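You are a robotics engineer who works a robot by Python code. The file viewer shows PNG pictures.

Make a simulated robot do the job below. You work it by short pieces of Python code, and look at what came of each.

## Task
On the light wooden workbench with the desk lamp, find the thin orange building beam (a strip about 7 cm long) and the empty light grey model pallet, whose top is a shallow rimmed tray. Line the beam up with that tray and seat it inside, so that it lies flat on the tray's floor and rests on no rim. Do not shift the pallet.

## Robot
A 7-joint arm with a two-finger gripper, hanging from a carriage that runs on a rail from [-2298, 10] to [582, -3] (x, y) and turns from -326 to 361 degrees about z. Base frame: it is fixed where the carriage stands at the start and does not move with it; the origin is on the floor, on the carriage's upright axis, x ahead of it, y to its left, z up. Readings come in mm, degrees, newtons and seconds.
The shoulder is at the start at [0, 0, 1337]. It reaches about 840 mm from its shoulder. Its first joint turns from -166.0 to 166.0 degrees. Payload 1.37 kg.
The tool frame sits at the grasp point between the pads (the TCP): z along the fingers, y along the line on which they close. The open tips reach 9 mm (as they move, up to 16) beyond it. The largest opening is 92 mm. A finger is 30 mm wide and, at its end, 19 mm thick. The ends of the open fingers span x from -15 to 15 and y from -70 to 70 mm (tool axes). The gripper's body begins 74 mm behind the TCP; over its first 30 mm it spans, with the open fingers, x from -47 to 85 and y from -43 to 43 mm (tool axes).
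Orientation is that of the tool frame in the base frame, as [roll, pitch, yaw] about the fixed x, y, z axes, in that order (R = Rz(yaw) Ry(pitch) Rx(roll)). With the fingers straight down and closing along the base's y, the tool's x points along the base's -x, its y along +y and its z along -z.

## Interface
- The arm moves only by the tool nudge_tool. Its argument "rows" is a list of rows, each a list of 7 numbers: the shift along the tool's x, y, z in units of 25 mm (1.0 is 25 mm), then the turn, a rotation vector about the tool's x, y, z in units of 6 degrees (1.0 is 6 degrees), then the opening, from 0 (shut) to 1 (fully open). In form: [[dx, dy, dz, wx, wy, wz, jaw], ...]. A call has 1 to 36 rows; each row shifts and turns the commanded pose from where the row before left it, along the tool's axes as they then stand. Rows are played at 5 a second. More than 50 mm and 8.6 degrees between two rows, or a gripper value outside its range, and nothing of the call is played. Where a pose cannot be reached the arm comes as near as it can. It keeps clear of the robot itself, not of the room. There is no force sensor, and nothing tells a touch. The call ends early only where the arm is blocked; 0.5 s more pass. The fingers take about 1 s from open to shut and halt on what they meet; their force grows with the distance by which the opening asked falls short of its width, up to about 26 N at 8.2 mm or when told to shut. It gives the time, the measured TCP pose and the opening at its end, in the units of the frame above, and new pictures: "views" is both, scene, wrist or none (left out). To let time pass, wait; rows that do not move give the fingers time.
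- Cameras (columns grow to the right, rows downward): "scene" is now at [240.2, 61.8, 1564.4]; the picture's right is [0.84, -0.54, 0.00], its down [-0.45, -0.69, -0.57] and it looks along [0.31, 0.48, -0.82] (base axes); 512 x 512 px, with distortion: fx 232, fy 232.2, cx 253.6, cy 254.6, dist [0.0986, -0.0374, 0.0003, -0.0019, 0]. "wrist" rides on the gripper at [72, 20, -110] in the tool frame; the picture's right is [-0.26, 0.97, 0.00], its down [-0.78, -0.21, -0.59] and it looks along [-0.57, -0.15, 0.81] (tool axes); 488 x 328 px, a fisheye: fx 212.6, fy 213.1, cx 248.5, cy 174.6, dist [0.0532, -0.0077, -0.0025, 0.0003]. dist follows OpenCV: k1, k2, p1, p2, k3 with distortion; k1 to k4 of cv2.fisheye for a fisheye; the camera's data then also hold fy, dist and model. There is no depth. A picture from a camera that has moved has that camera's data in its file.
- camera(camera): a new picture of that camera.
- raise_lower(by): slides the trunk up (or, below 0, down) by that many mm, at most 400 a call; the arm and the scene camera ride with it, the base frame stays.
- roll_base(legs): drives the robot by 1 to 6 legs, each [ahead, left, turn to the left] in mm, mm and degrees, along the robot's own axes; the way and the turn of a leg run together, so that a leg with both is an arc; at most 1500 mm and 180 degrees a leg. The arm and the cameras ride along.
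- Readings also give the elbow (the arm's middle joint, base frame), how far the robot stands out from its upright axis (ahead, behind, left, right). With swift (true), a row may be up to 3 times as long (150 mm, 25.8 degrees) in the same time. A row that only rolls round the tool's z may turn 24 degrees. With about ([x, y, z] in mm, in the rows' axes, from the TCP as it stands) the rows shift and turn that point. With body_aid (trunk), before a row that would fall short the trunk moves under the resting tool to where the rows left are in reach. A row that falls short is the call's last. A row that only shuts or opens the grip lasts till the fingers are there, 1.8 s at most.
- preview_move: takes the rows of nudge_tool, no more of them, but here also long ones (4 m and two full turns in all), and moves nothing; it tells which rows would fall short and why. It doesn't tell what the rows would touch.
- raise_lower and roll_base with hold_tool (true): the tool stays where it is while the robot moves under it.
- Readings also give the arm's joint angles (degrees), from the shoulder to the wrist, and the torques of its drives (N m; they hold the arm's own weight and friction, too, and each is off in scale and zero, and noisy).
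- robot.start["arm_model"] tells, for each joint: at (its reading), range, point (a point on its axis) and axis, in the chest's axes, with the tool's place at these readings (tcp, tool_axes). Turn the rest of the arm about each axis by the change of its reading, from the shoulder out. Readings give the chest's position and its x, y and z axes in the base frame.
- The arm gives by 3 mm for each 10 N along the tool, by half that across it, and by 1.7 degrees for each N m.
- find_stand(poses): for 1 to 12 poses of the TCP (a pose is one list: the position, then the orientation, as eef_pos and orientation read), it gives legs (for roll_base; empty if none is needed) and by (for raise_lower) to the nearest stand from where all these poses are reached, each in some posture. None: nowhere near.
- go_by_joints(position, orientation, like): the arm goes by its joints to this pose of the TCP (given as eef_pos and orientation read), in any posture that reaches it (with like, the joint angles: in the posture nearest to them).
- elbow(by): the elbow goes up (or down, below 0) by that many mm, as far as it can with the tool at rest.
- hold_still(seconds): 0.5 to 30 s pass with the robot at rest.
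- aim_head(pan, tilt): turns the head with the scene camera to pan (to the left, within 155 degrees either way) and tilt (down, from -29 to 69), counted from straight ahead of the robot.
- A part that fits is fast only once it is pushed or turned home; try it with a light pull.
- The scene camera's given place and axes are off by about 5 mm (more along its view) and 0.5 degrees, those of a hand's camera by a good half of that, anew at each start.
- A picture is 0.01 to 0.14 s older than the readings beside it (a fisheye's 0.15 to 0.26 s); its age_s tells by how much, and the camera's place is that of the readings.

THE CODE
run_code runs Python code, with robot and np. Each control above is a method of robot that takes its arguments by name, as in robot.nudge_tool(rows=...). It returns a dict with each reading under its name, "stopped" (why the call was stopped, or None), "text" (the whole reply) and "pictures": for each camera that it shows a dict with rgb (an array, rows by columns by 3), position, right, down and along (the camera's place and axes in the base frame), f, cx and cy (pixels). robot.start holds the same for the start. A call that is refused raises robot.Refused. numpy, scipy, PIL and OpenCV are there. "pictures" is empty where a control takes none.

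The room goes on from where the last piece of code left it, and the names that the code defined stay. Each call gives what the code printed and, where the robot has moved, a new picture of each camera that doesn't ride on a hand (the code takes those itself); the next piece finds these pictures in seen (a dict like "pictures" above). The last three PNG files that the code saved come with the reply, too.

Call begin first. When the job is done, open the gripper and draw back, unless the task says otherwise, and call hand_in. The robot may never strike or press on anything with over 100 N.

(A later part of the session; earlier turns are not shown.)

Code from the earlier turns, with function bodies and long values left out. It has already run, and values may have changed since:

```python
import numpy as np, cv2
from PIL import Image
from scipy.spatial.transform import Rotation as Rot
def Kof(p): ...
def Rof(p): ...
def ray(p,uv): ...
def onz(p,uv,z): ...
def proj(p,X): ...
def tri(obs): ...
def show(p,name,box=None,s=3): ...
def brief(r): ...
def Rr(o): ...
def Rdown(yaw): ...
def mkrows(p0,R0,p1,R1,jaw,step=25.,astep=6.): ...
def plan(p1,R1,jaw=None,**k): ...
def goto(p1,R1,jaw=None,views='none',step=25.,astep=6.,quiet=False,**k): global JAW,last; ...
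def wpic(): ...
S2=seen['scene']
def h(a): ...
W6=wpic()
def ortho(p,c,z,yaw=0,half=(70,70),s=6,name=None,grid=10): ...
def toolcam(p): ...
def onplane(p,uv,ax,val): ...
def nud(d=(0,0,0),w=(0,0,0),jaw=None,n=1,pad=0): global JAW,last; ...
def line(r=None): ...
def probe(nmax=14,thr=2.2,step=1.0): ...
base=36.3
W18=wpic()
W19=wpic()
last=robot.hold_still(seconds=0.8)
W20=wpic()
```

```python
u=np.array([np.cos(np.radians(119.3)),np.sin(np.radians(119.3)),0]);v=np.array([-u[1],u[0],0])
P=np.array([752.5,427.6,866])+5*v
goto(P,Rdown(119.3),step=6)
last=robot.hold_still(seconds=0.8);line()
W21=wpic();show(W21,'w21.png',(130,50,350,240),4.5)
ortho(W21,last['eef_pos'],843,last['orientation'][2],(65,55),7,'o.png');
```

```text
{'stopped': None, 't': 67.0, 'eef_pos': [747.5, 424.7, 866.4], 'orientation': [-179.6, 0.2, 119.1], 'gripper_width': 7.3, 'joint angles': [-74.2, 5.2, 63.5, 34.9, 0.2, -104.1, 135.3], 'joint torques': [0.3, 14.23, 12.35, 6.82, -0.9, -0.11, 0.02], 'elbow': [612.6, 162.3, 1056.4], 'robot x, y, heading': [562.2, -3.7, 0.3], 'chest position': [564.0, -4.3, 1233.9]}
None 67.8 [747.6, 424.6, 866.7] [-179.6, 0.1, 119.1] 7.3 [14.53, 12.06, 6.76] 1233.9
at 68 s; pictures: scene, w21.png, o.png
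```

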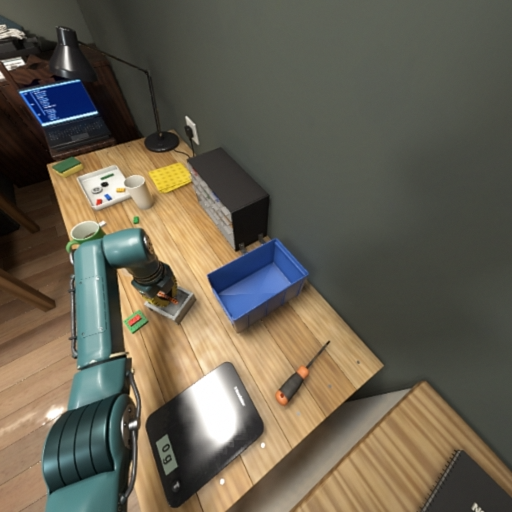

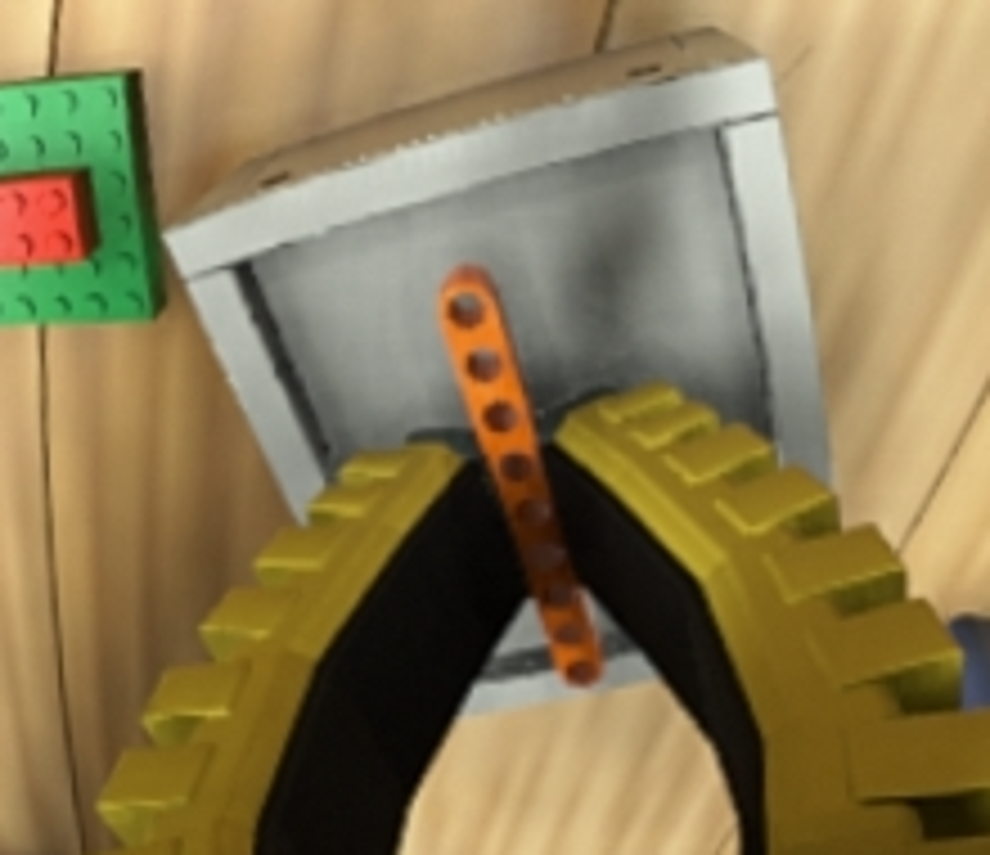

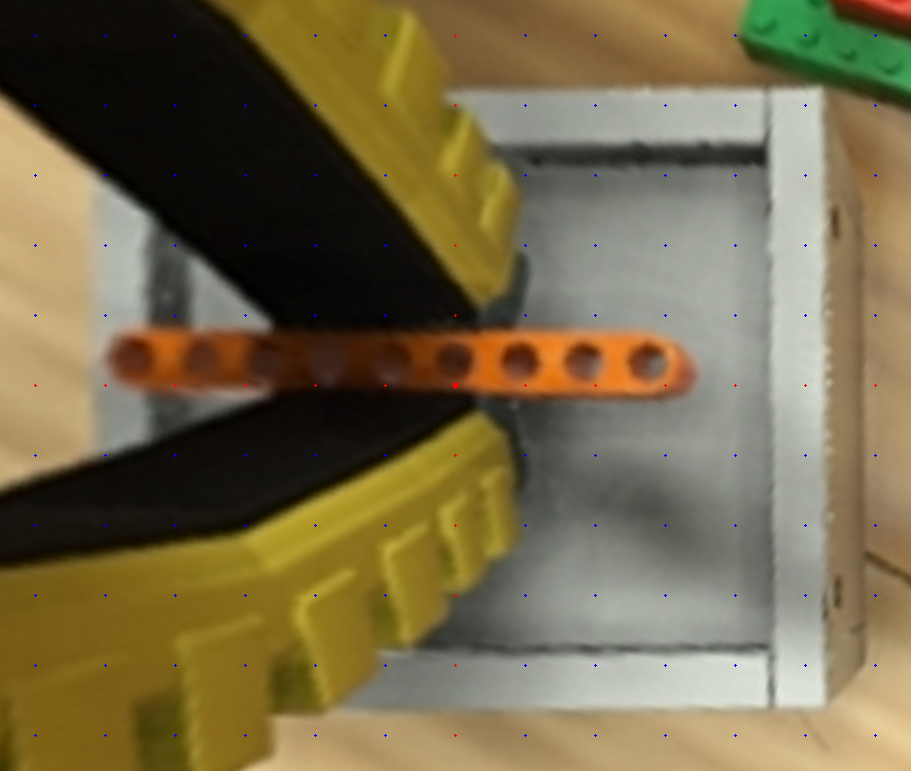

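```python
nud((-0.9,2.0,0),w=(0,0,-0.8),n=1);line()
nud((0,0,last['eef_pos'][2]-855),n=4,pad=1);line()
last=robot.hold_still(seconds=0.6);line()
W22=wpic();show(W22,'w22.png',(130,50,350,240),4.5)
ortho(W22,last['eef_pos'],843.5,last['orientation'][2],(65,55),7,'o.png');
```

```text
None 68.3 [750.1, 425.7, 865.8] [-179.6, 0.2, 120.1] 7.3 [14.7, 12.13, 6.96] 1233.9
None 69.4 [749.1, 426.9, 856.2] [-179.6, 0.2, 120.1] 7.3 [14.48, 12.62, 7.0] 1233.9
None 70.0 [749.1, 427.0, 856.6] [-179.6, 0.2, 120.1] 7.3 [14.84, 12.14, 7.09] 1233.9
at 70 s; pictures: scene, w22.png, o.png
```

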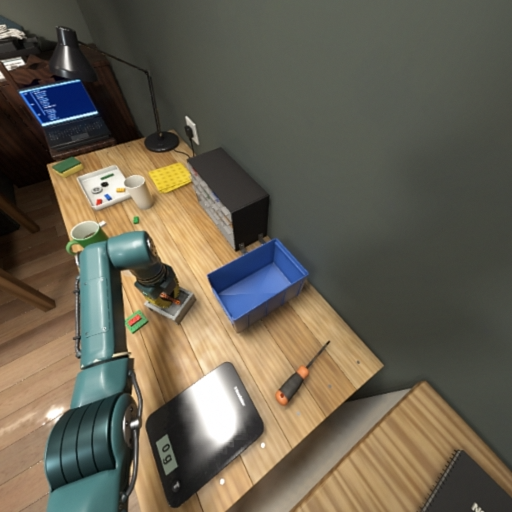

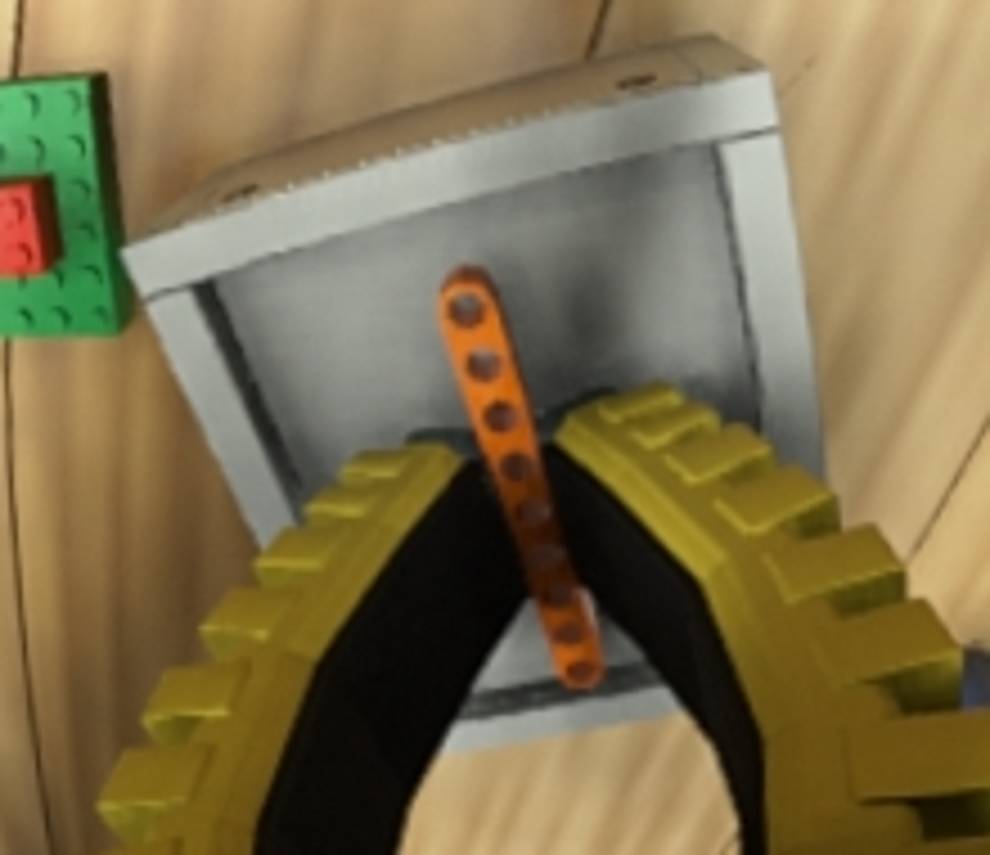

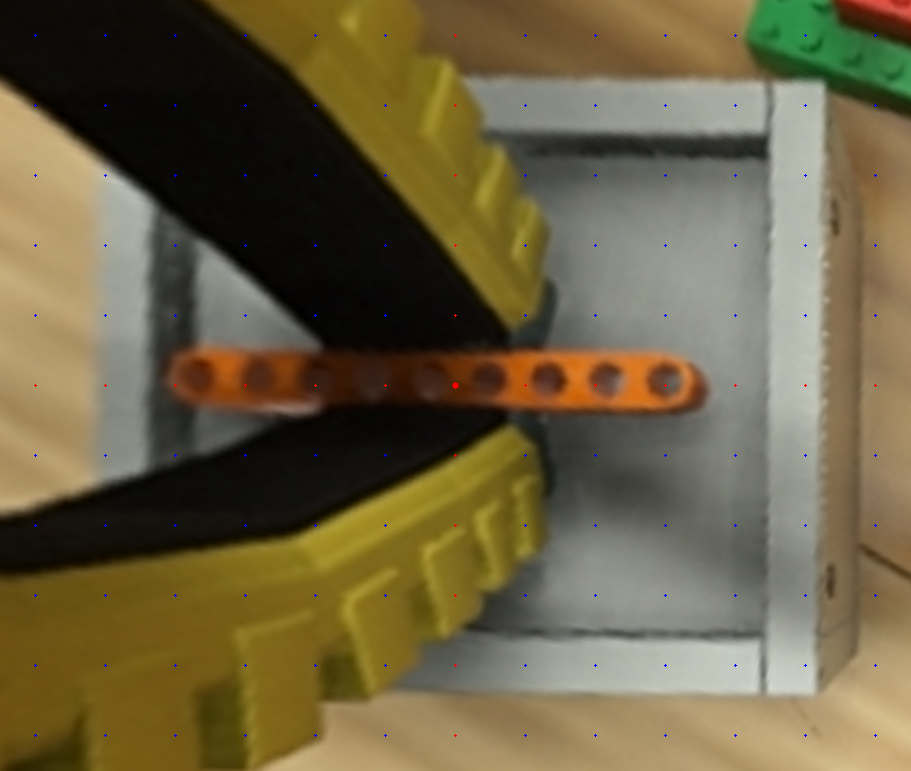

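```python
T=[sum(last['joint torques'][1:4])]
for i in range(16):
    nud((0,0,0.8),pad=1);line()
    t=sum(last['joint torques'][1:4])
    if len(T)>=2 and t<np.median(T)-1.7: print('touch');break
    T.append(t)
    if last['eef_pos'][2]<846.5: break
last=robot.hold_still(seconds=0.6);line()
W23=wpic();show(W23,'w23.png',(130,50,350,240),4.5)
ortho(W23,last['eef_pos'],843.5,last['orientation'][2],(65,55),7,'o.png');
```

```text
None 70.5 [750.4, 426.2, 855.4] [-179.6, 0.2, 120.1] 7.3 [14.65, 12.14, 7.1] 1233.9
None 71.0 [750.2, 424.5, 855.1] [-179.6, 0.2, 120.1] 7.3 [14.66, 12.38, 6.98] 1233.9
None 71.5 [750.2, 424.6, 855.3] [-179.6, 0.1, 120.1] 7.3 [14.42, 12.28, 6.96] 1233.9
None 72.0 [750.1, 425.6, 852.7] [-179.6, 0.2, 120.1] 7.3 [14.31, 12.21, 7.41] 1233.9
None 72.5 [750.3, 425.8, 852.2] [-179.6, 0.1, 120.1] 7.3 [14.04, 11.89, 6.94] 1233.9
None 73.0 [749.7, 425.8, 852.8] [-179.7, 0.1, 120.0] 7.5 [12.95, 11.35, 6.43] 1233.9
touch
None 73.6 [749.7, 425.8, 852.8] [-179.7, 0.1, 120.0] 7.5 [12.76, 10.95, 6.15] 1233.9
at 74 s; pictures: scene, w23.png, o.png
```

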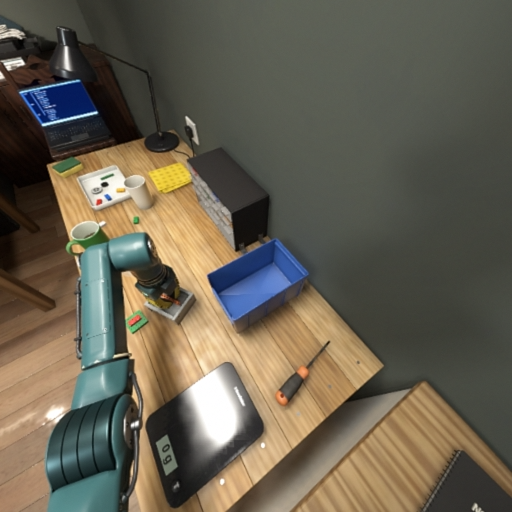

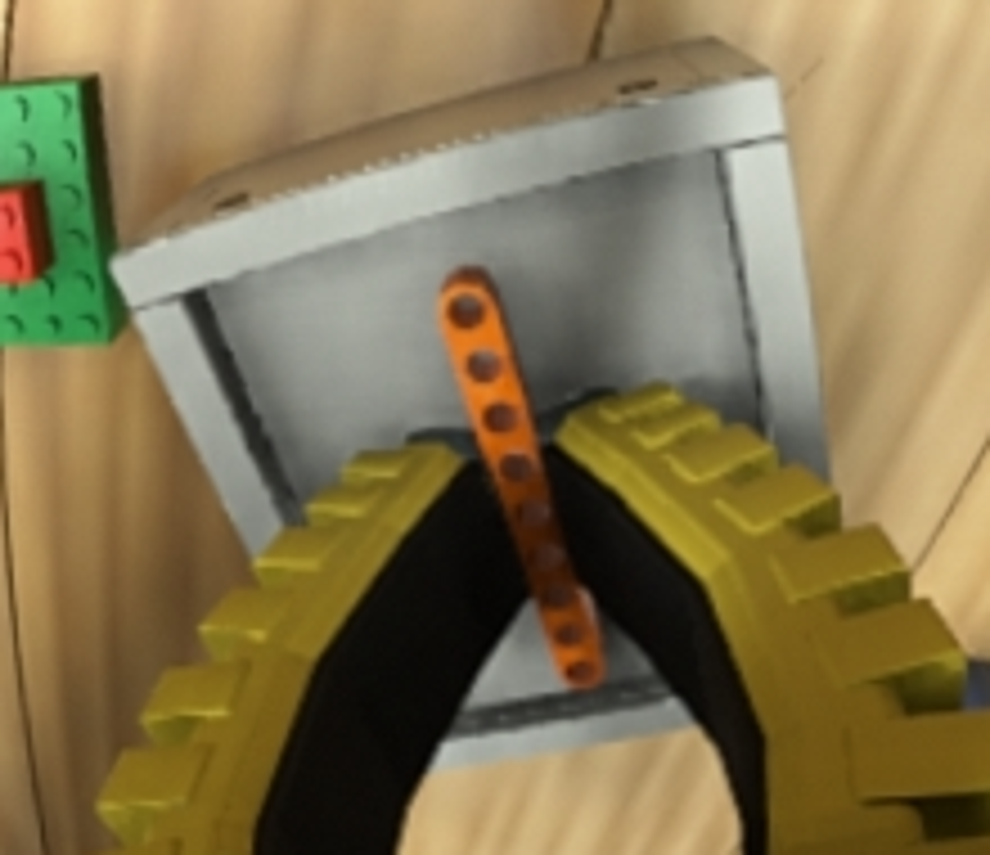

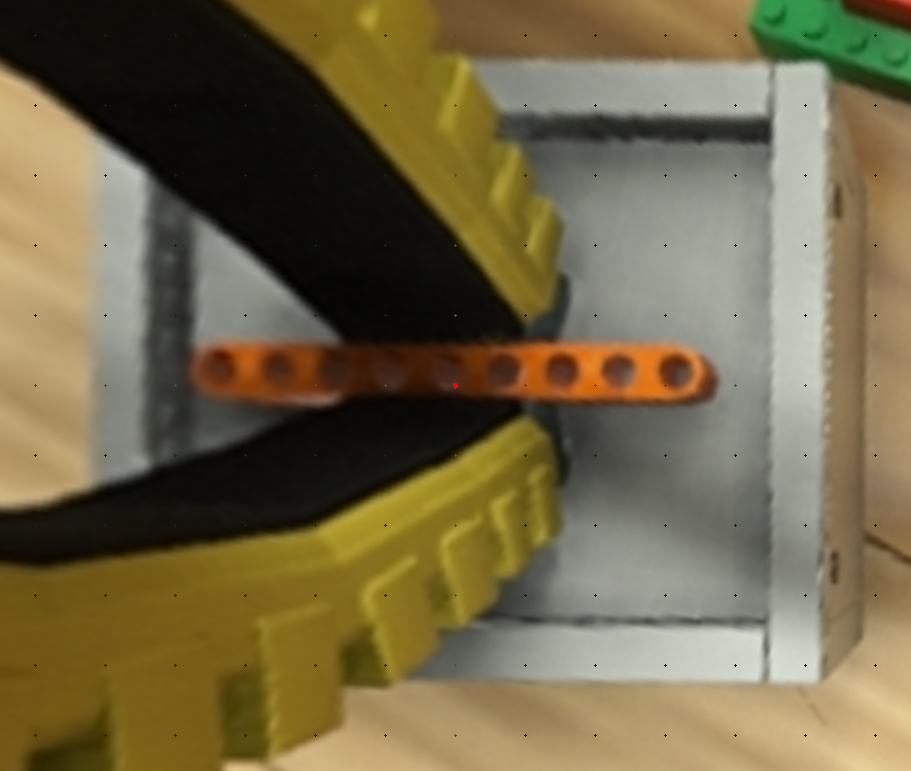

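```python
nud((0,0,-0.8),jaw=0.075,pad=1);line()
nud((0,0,-1.2),jaw=0.13,pad=2);line()
W24=wpic();show(W24,'w24.png',(130,50,350,240),4.5)
```

```text
None 74.2 [749.8, 425.8, 852.7] [-179.7, 0.3, 120.0] 7.5 [13.21, 11.05, 5.78] 1233.9
None 74.9 [749.5, 425.7, 853.9] [-179.7, 0.3, 120.0] 12.8 [14.55, 12.14, 7.23] 1233.8
at 75 s; pictures: scene, w24.png
```

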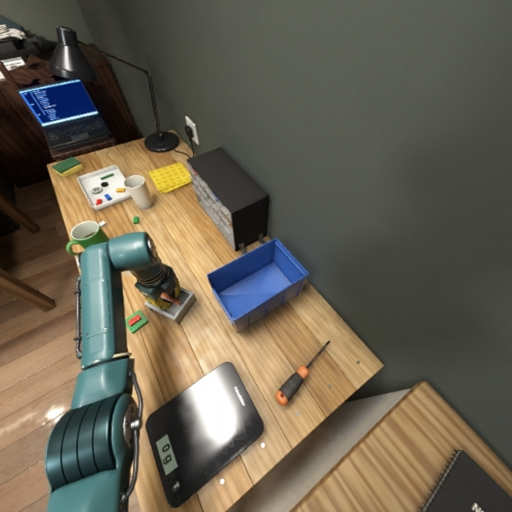

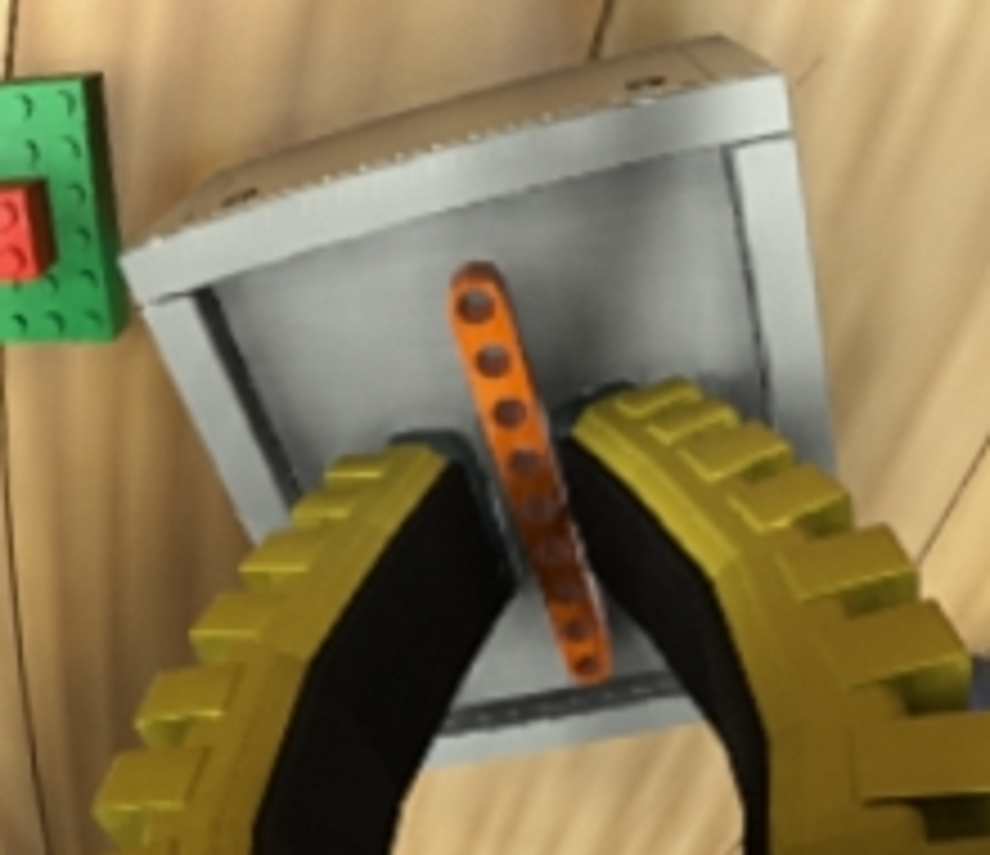

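```python
nud((0,0,-2.5),jaw=0.18,pad=1);line()
nud((0,0,-30),n=5,pad=1);line()
goto([756.2,426.9,892.1],Rdown(119.2),jaw=1.0)
last=robot.hold_still(seconds=1.5);line()
W25=wpic();show(W25,'w25.png',s=2)
a=ortho(W6,(750,426),843.5,119.3,(70,80),4);b=ortho(W25,(750,426),843.5,119.3,(70,80),4)
Image.fromarray(np.hstack([a,b])).save('o.png')
```

```text
None 75.4 [750.4, 426.7, 854.5] [-179.7, 0.3, 120.0] 18.2 [14.66, 12.22, 7.16] 1233.9
None 76.8 [749.8, 425.9, 885.1] [-179.7, 0.2, 120.0] 18.2 [14.65, 12.13, 6.92] 1233.9
{'stopped': None, 't': 77.7, 'eef_pos': [756.7, 426.8, 892.5], 'orientation': [179.8, -0.2, 119.1], 'gripper_width': 91.4, 'joint angles': [-73.2, 6.8, 64.9, 35.4, 0.0, -106.8, 134.1], 'joint torques': [0.3, 14.21, 12.3, 7.14, -0.87, 0.09, 0.06], 'elbow': [615.6, 166.8, 1064.0], 'robot x, y, heading': [562.2, -3.7, 0.3], 'chest position': [564.0, -4.4, 1233.9]}
None 79.2 [756.7, 426.8, 892.5] [179.8, -0.2, 119.2] 91.4 [14.51, 12.14, 6.93] 1233.9
at 79 s; pictures: scene, w25.png, o.png
```

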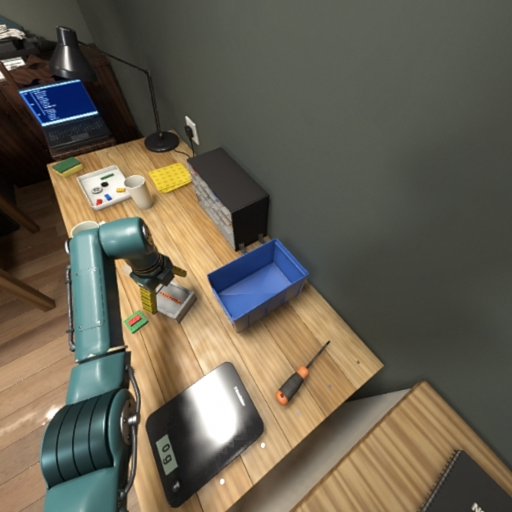

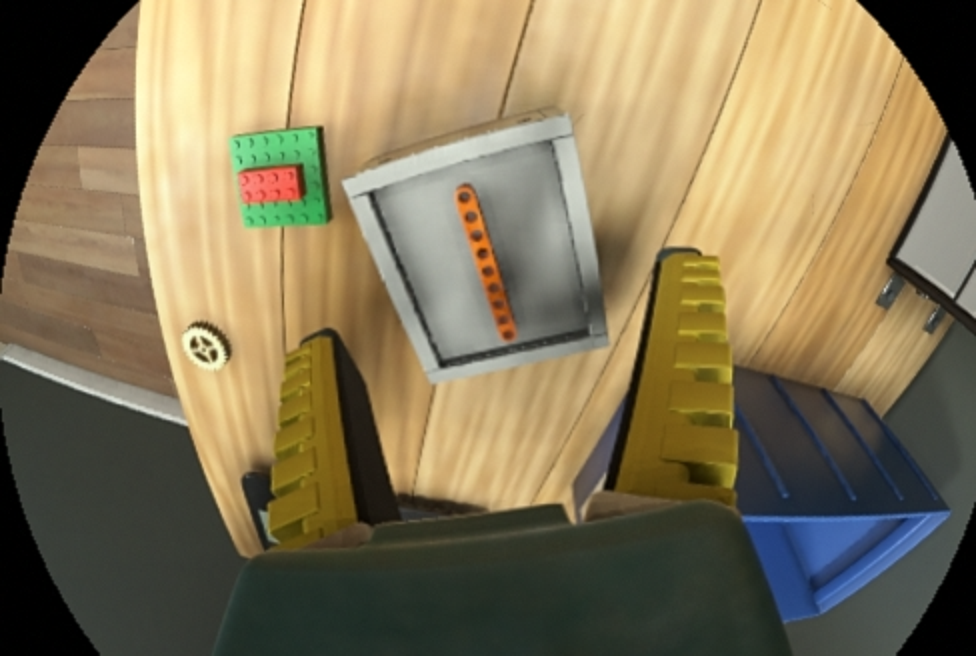

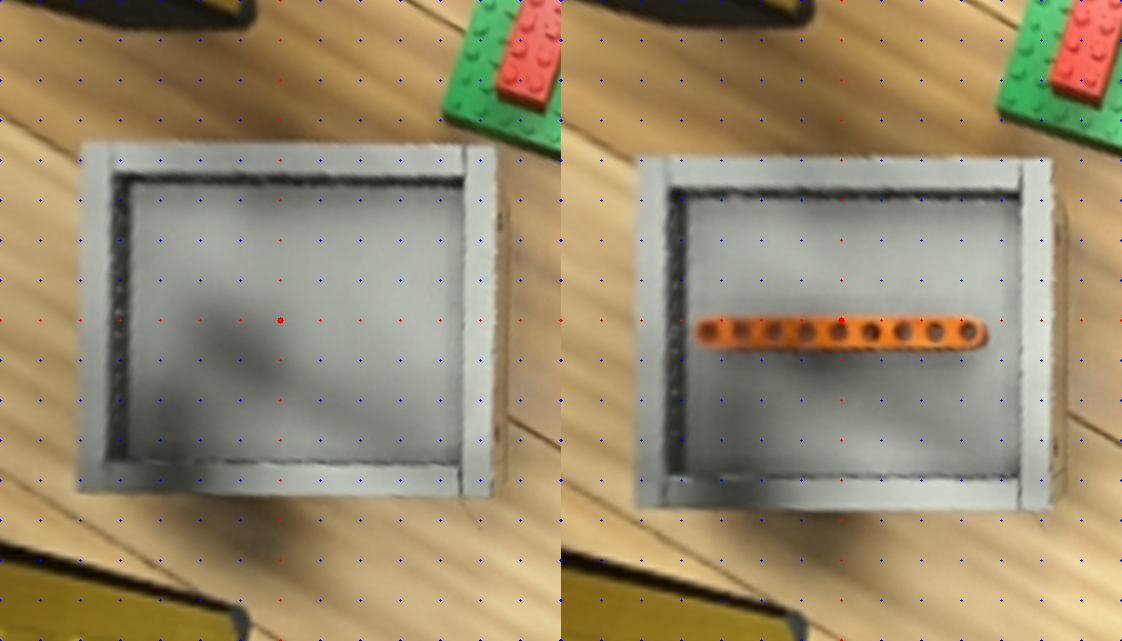

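```python
from scipy.optimize import least_squares
def grayo(p,c,z,yaw,half,s):
    return cv2.cvtColor(ortho(p,c,z,yaw,half,s,grid=0),cv2.COLOR_RGB2GRAY).astype(np.float32)
# side by side on the table plane, with marks
ims=[ortho(w,(750,426),800,119.3,(100,110),2.5,grid=10) for w in (W6,W20,W22,W23,W24,W25)]
Image.fromarray(np.vstack([np.hstack(ims[:3]),np.hstack(ims[3:])])).save('o.png')
a=Image.fromarray(W6['rgb']).crop((100,30,340,230)).resize((720,600),Image.BICUBIC)
b=Image.fromarray(W25['rgb']).crop((100,30,340,230)).resize((720,600),Image.BICUBIC)
Image.fromarray(np.hstack([np.array(a),np.array(b)])).save('b.png')
for w in (W6,W20,W21,W22,W23,W24,W25): print(w['position'],w['along'],w['age_s'])
```

```text
[738.7 499.1 999.9] [ 0.14 -0.57 -0.81] 0.224
[732.8 501.9 993.2] [ 0.15 -0.57 -0.8 ] 0.231
[729.6 499.7 975.1] [ 0.14 -0.58 -0.81] 0.222
[731.  500.5 964. ] [ 0.15 -0.57 -0.81] 0.231
[729.9 499.2 961.1] [ 0.15 -0.57 -0.81] 0.211
[731.4 499.9 962.6] [ 0.15 -0.57 -0.81] 0.216
[ 738.2  500.2 1002.2] [ 0.14 -0.57 -0.81] 0.216
at 79 s; pictures: o.png, b.png
```

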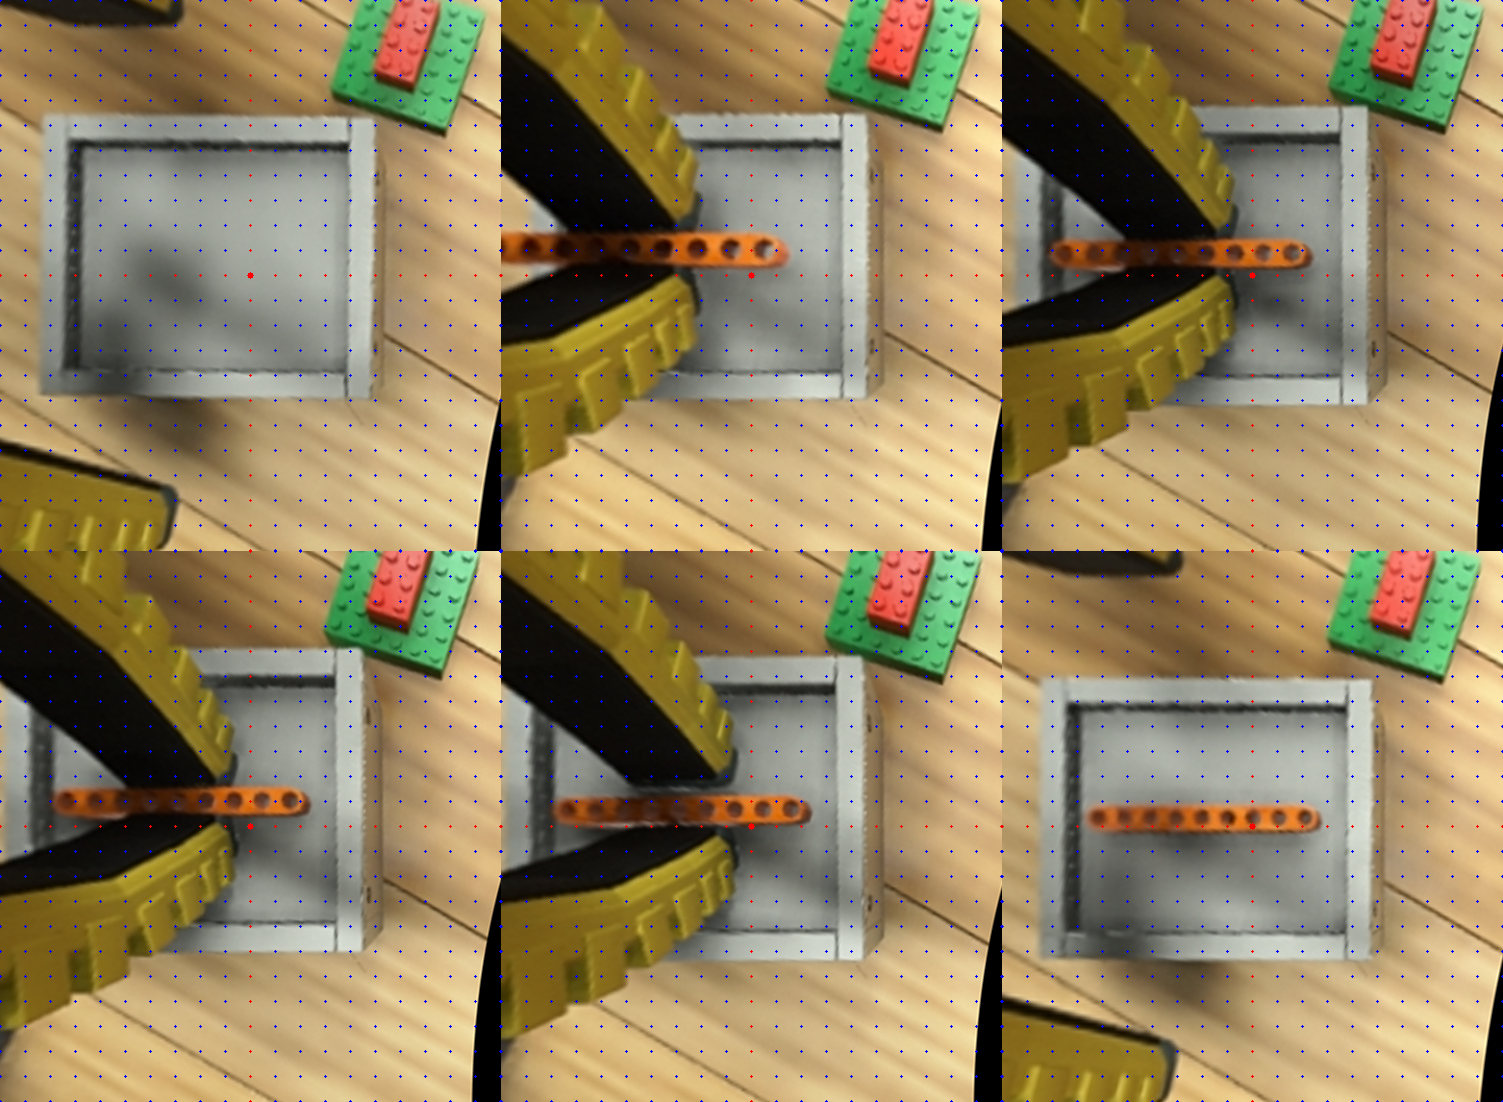

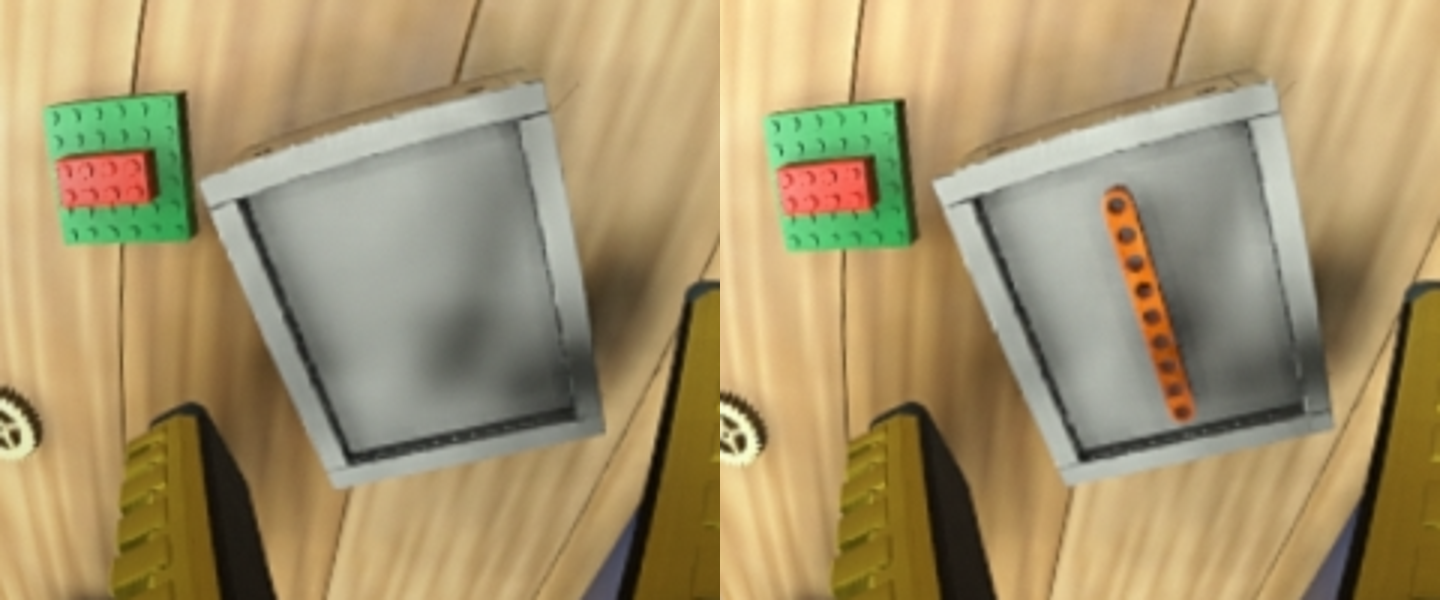

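```python
from scipy.ndimage import map_coordinates, gaussian_filter
C0=np.array([750,426,0.])
def UV(a,b,z): 
    a=np.asarray(a,float);b=np.asarray(b,float)
    return C0+a[...,None]*u+b[...,None]*v+np.array([0,0,z])
def hp(p):
    g=cv2.cvtColor(p['rgb'],cv2.COLOR_RGB2GRAY).astype(float)
    g=np.log(g+10)
    return gaussian_filter(g,0.9)-gaussian_filter(g,4)
def samp(g,p,X):
    uv=proj(p,X);return map_coordinates(g,[uv[:,1],uv[:,0]],order=1,mode='nearest')
def pert(p,x):
    q=dict(p);R=Rot.from_rotvec(np.radians(x[3:6])).as_matrix()
    q['position']=np.array(p['position'])+x[:3]
    for k in('right','down','along'): q[k]=R@np.array(p[k])
    return q
# table points from reference pixels
def table_pts(ref):
    yy,xx=np.mgrid[4:250:2,80:420:2];uv=np.c_[xx.ravel(),yy.ravel()].astype(float)
    X=onz(ref,uv,800)
    rgb=ref['rgb'].astype(float)
    wood=((rgb[...,0]-rgb[...,2])>35)&(rgb[...,2]>0.3*rgb[...,0])&(rgb[...,0]>rgb[...,1]*1.1)
    wood=cv2.morphologyEx(wood.astype(np.uint8),cv2.MORPH_CLOSE,np.ones((3,3)))
    wood=cv2.erode(wood,np.ones((17,17)))
    wood[55:122,108:168]=1   # green plate
    m=wood[yy.ravel(),xx.ravel()]>0
    m&=X[:,0]>560
    return X[m]
XT=table_pts(W6);g6=hp(W6);t6=samp(g6,W6,XT);print(len(XT))
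A,B=np.meshgrid(np.arange(-56,58,1.),np.arange(-48,50,1.))
m=(np.abs(A-1.5)>47)|(np.abs(B-0.5)>39)
m&=(A<54)
Ap,Bp=A[m],B[m];XP=UV(Ap,Bp,843.5);p6=samp(g6,W6,XP)
def measure(w,init=(0,-4,0)):
    g=hp(w)
    s=least_squares(lambda x:samp(g,pert(w,x),XT)-t6,np.zeros(6)+1e-3,loss='soft_l1',f_scale=0.02,diff_step=None,x_scale=[1,1,1,.3,.3,.3],jac=lambda x:np.array([(samp(g,pert(w,x+e),XT)-samp(g,pert(w,x-e),XT))/(2*e.sum()) for e in np.diag([.3,.3,.3,.1,.1,.1])]).T)
    q=pert(w,s.x)
    cc=np.corrcoef(samp(g,q,XT),t6)[0,1]
    def f(y):
        a=np.radians(y[2]);return samp(g,q,UV(Ap*np.cos(a)-Bp*np.sin(a)+y[0],Ap*np.sin(a)+Bp*np.cos(a)+y[1],843.5))-p6
    s2=least_squares(f,np.array(init,float)+1e-3,loss='soft_l1',f_scale=0.03,jac=lambda x:np.array([(f(x+e)-f(x-e))/(2*e.sum()) for e in np.diag([.3,.3,.3])]).T)
    print('cam',s.x,'cc',round(cc,2),'pallet du,dv,dyaw',s2.x,'cc',round(np.corrcoef(f(s2.x)+p6,p6)[0,1],2))
    return q,s2.x
q25,d25=measure(W25)
a=ortho(W6,(750,426),843.5,119.3,(70,80),4);b=ortho(q25,(750,426),843.5,119.3,(70,80),4)
Image.fromarray(np.hstack([a,b])).save('o.png')
```

```text
8775
cam [ 0.87  0.27 -0.15  0.22 -0.05 -0.92] cc 0.99 pallet du,dv,dyaw [-0.01 -3.81 -0.93] cc 0.85
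at 79 s; pictures: o.png
```

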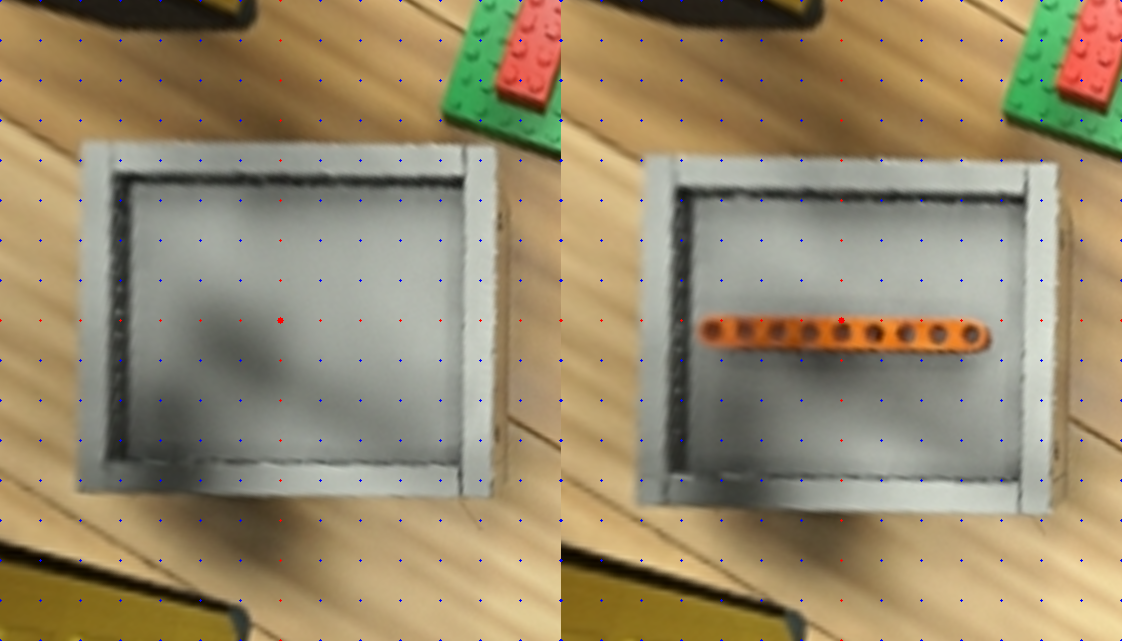

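```python
print('drawers/bin',onz(S2,[[236,252],[237,333]],800),onz(S2,[[209,273]],900))
PC=np.array([753.3,429.4,0])
goto([770,440,915],Rdown(150),jaw=0.45,quiet=True)
P=PC-70*v+np.array([0,0,885])
print(robot.preview_move(rows=plan(P,Rdown(209.3)))['text'])
goto(P,Rdown(209.3),step=15)
last=robot.hold_still(seconds=0.8);line()
W26=wpic();show(W26,'w26.png',s=2)
ortho(W26,last['eef_pos']+60*Rr(last['orientation'])[:,0],843.5,last['orientation'][2],(70,65),6,'o.png');
```

```text
drawers/bin [[1007.84  487.54  800.  ]
 [ 869.94  246.11  800.  ]] [[877.66 402.07 900.  ]]
every row is in reach
{'stopped': None, 't': 83.4, 'eef_pos': [813.6, 464.3, 884.9], 'orientation': [179.8, 0.2, -150.8], 'gripper_width': 42.0, 'joint angles': [-68.4, 27.6, 47.9, 23.7, 0.0, -99.0, 39.2], 'joint torques': [-0.09, 17.91, 11.6, 6.5, -0.95, 0.03, 0.12], 'elbow': [651.3, 212.2, 1096.9], 'robot x, y, heading': [562.2, -3.7, 0.3], 'chest position': [564.5, -3.3, 1238.7]}
None 84.2 [812.6, 464.7, 882.8] [179.8, 0.3, -150.9] 42.0 [17.6, 12.55, 7.17] 1238.4
at 84 s; pictures: scene, w26.png, o.png
```

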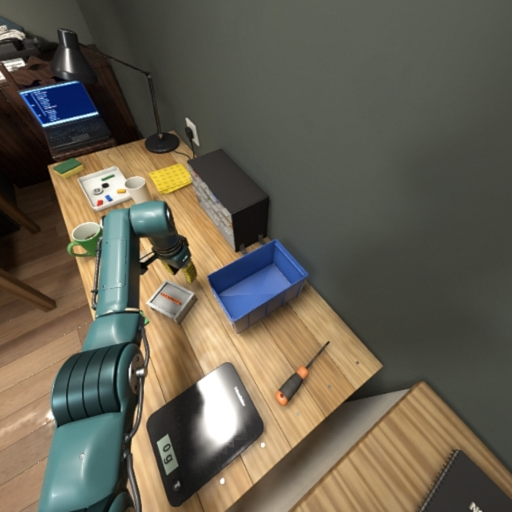

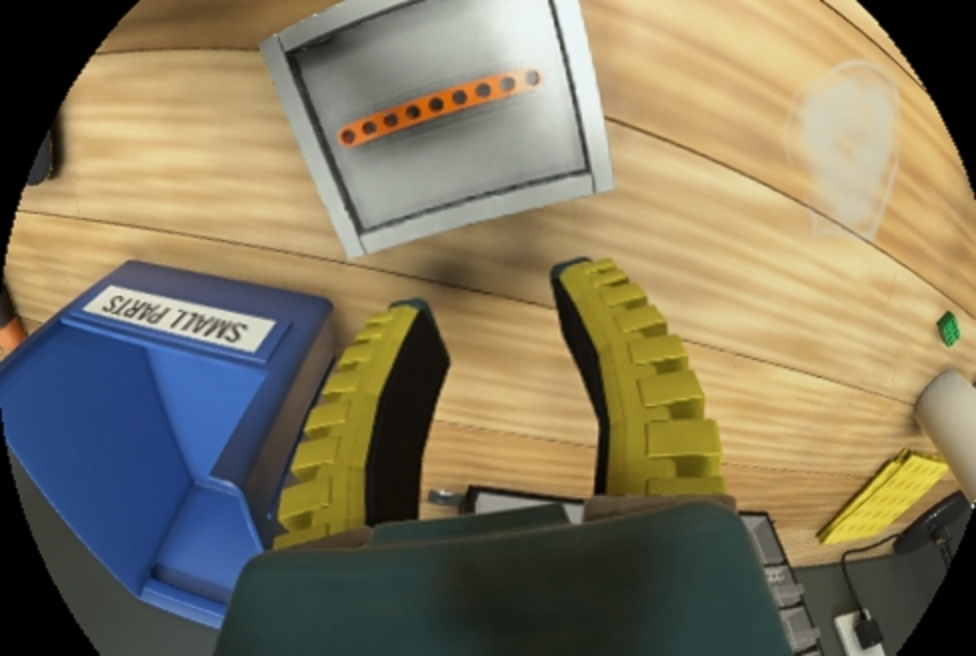

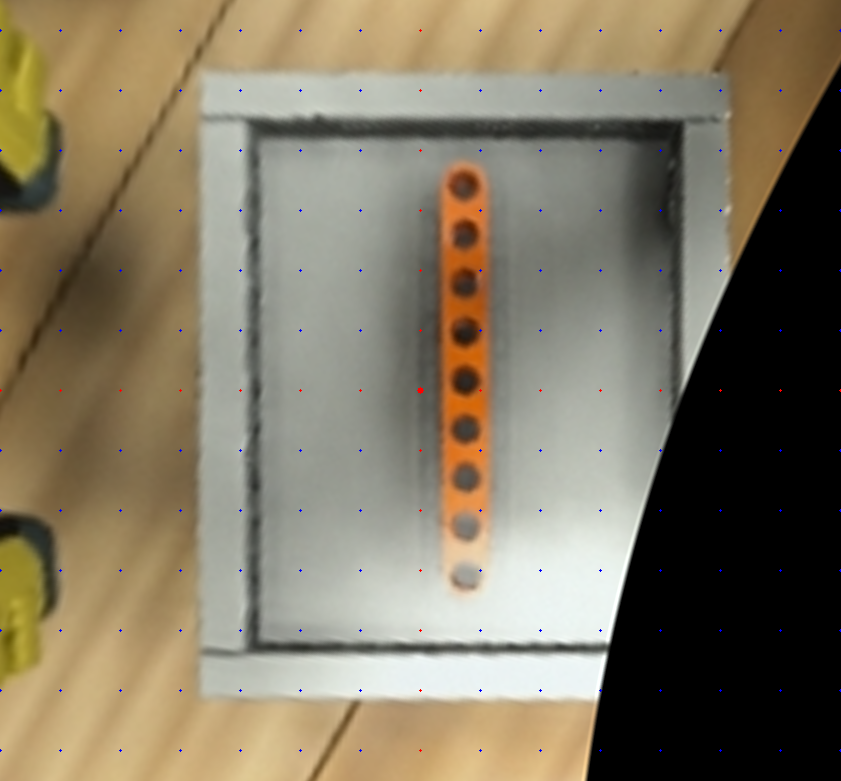

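```python
nud((0,0,last['eef_pos'][2]-846),n=6,pad=1);line()
last=robot.hold_still(seconds=0.8);line()
W27=wpic();show(W27,'w27.png',s=2)
ortho(W27,last['eef_pos']+40*Rr(last['orientation'])[:,0],843.5,last['orientation'][2],(70,65),6,'o.png');
```

```text
None 85.7 [813.3, 463.5, 848.4] [179.8, 0.3, -150.9] 42.0 [17.51, 12.68, 7.3] 1238.4
None 86.5 [813.3, 463.6, 848.5] [179.8, 0.3, -150.9] 42.0 [17.67, 12.47, 7.11] 1238.4
at 87 s; pictures: scene, w27.png, o.png
```

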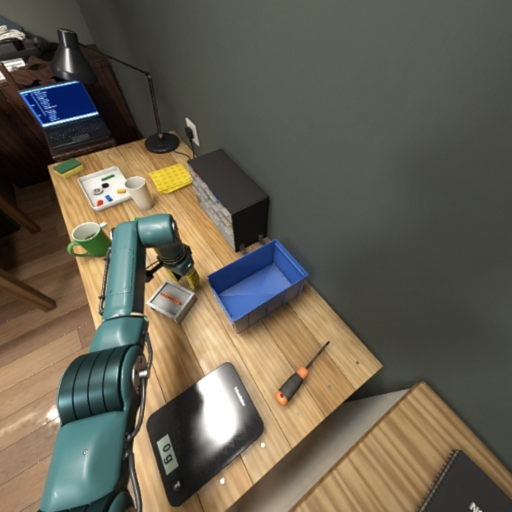

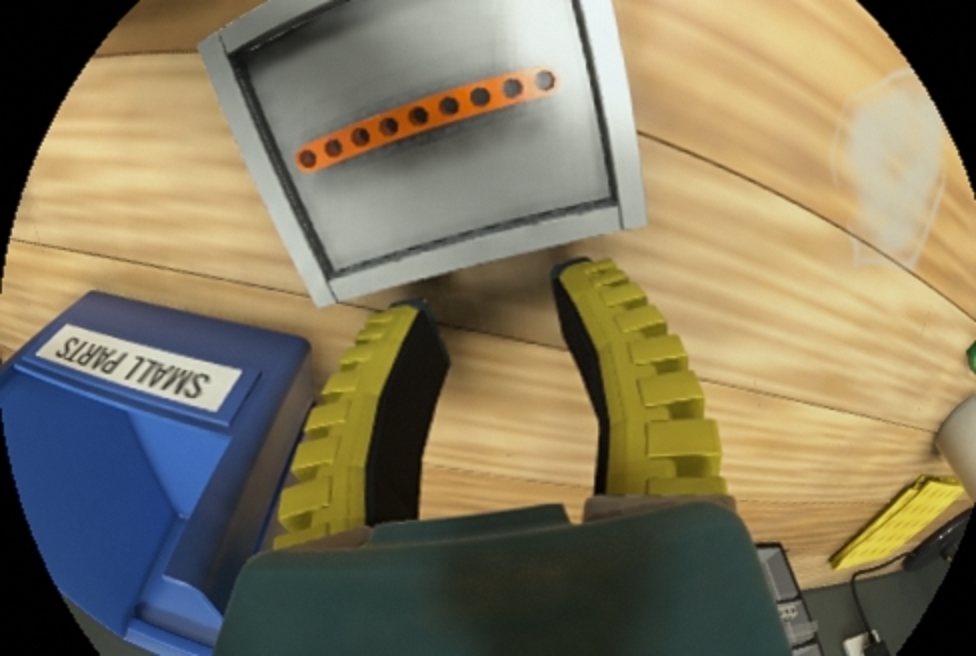

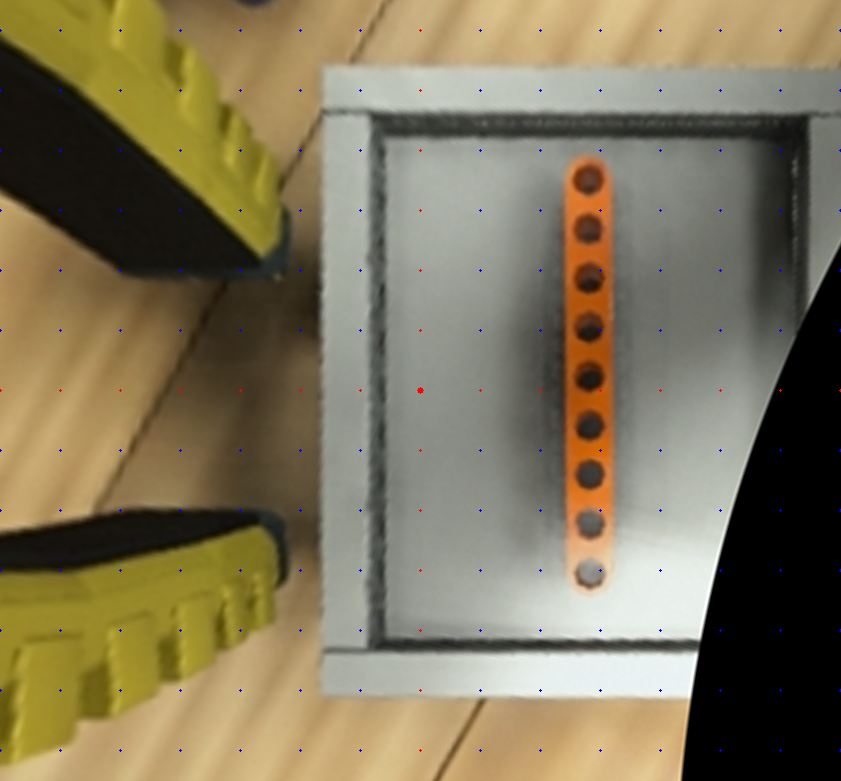

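```python
def make_meas(ref,XT,cen,Ap,Bp):
    g0=hp(ref);t0=samp(g0,ref,XT)
    def UVc(a,b): return np.array([cen[0],cen[1],843.5])+a[:,None]*u+b[:,None]*v
    p0=samp(g0,ref,UVc(Ap,Bp))
    def num(f,st): return lambda x:np.array([(f(x+e)-f(x-e))/(2*e.sum()) for e in np.diag(st)]).T
    def meas(w,init=(0,0,0)):
        g=hp(w)
        f1=lambda x:samp(g,pert(w,x),XT)-t0
        s=least_squares(f1,np.zeros(6)+.05,loss='soft_l1',f_scale=0.02,x_scale=[1,1,1,.3,.3,.3],jac=num(f1,[.3,.3,.3,.1,.1,.1]))
        q=pert(w,s.x)
        def f(y):
            a=np.radians(y[2]);return samp(g,q,UVc(Ap*np.cos(a)-Bp*np.sin(a)+y[0],Ap*np.sin(a)+Bp*np.cos(a)+y[1]))-p0
        s2=least_squares(f,np.array(init,float)+.05,loss='soft_l1',f_scale=0.03,jac=num(f,[.3,.3,.3]))
        print('  cam',s.x,'cc',round(np.corrcoef(f1(s.x)+t0,t0)[0,1],2),'pallet',s2.x,'cc',round(np.corrcoef(f(s2.x)+p0,p0)[0,1],2))
        return s2.x
    return meas
mask=np.zeros((328,488),np.uint8)
cv2.fillPoly(mask,[np.array([(55,20),(85,15),(130,130),(110,135),(45,130),(18,135),(25,70)])],1)
cv2.fillPoly(mask,[np.array([(335,10),(410,10),(465,70),(470,170),(440,220),(385,220),(360,160),(340,125)])],1)
yy,xx=np.nonzero(mask);XT2=onz(W27,np.c_[xx,yy][::2],800)
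Rl=Rr(last['orientation']);cen=np.array(last['eef_pos'])+67.5*Rl[:,0]-1.5*Rl[:,1]
A,B=np.meshgrid(np.arange(-50,50.1,.7),np.arange(-41,15,.7));m=(np.abs(A)>40)|(B<-32)|(np.abs(B)<7)
meas2=make_meas(W27,XT2,cen,A[m],B[m])
nud((3,0,3),w=(0,0,-0.8),n=2,pad=1);line()
d=np.zeros(3)
for i in range(3):
    nud((1.5,0,0),pad=1);last=robot.hold_still(seconds=0.5);line()
    w=wpic();d=meas2(w,d)
    if d[1]>0.6: break
show(w,'w.png',s=2)
```

```text
None 87.2 [810.1, 462.4, 845.6] [179.8, 0.3, -150.4] 42.0 [18.08, 12.24, 7.33] 1238.4
None 88.3 [809.3, 460.6, 844.6] [179.8, 0.3, -150.4] 42.0 [17.91, 12.1, 7.03] 1238.4
  cam [-0.55 -0.77 -1.16 -0.   -0.43 -0.09] cc 0.99 pallet [ 1.07 -0.14  0.04] cc 0.96
None 89.3 [808.4, 461.6, 843.8] [179.8, 0.3, -150.4] 42.0 [17.76, 12.47, 6.97] 1238.4
  cam [-0.97 -0.49  0.15  0.08 -0.66 -0.07] cc 0.99 pallet [ 2.09 -0.52  0.12] cc 0.95
None 90.4 [806.8, 460.6, 844.3] [179.8, 0.3, -150.4] 42.0 [17.42, 12.48, 6.69] 1238.4
  cam [-3.17  0.83 -1.97 -0.05 -1.    0.04] cc 0.99 pallet [ 2.72 -0.57  0.26] cc 0.9
at 90 s; pictures: scene, w.png
```

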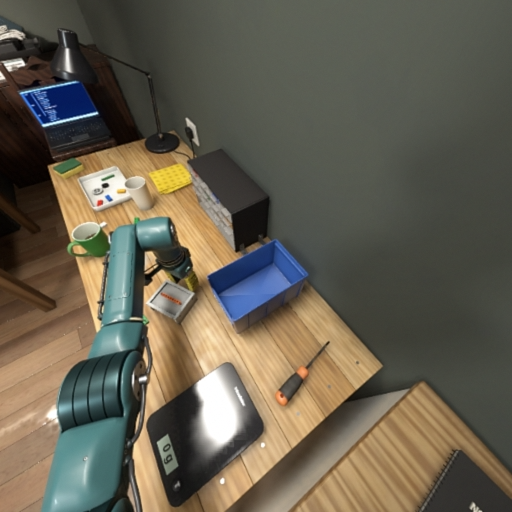

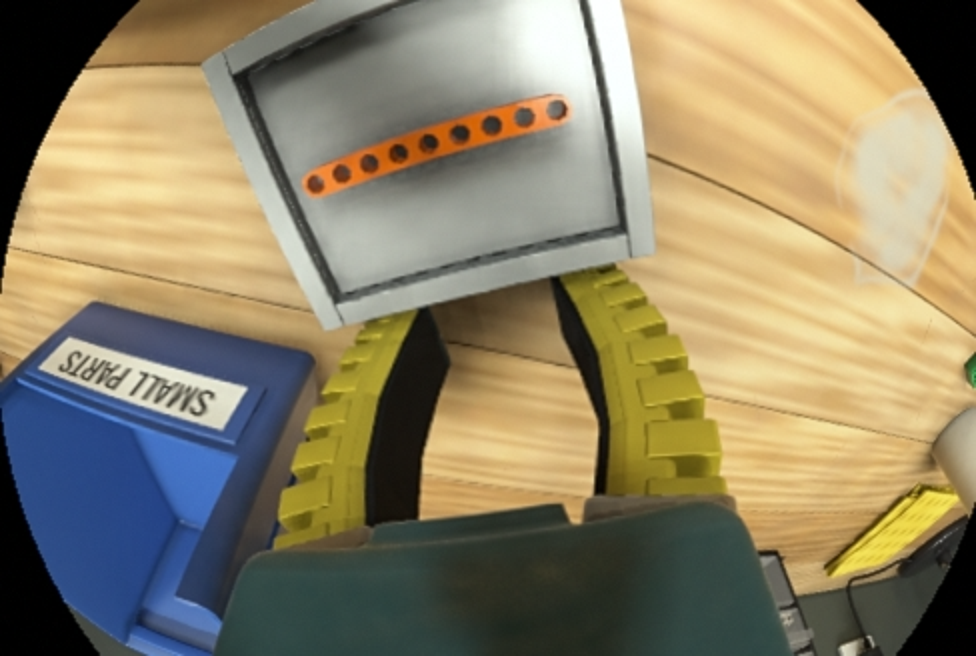

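```python
W28=w
a=ortho(W27,cen,843.5,209.3,(70,70),4);b=ortho(W28,cen,843.5,209.3,(70,70),4)
Image.fromarray(np.hstack([a,b])).save('o.png')
a=ortho(W27,cen,800,209.3,(110,260),2.2,grid=20);b=ortho(W28,cen,800,209.3,(110,260),2.2,grid=20)
Image.fromarray(np.hstack([a,b])).save('o2.png')
for w_ in (W27,W28): print(w_['position'],np.array(w_['along'])*100,np.array(w_['right'])*100)
```

```text
[740.3 445.  956.9] [ 57.48  14.63 -80.51] [-24.03  97.07   0.49]
[735.2 442.7 953.4] [ 57.29  15.19 -80.54] [-24.82  96.87   0.62]
at 90 s; pictures: o.png, o2.png
```

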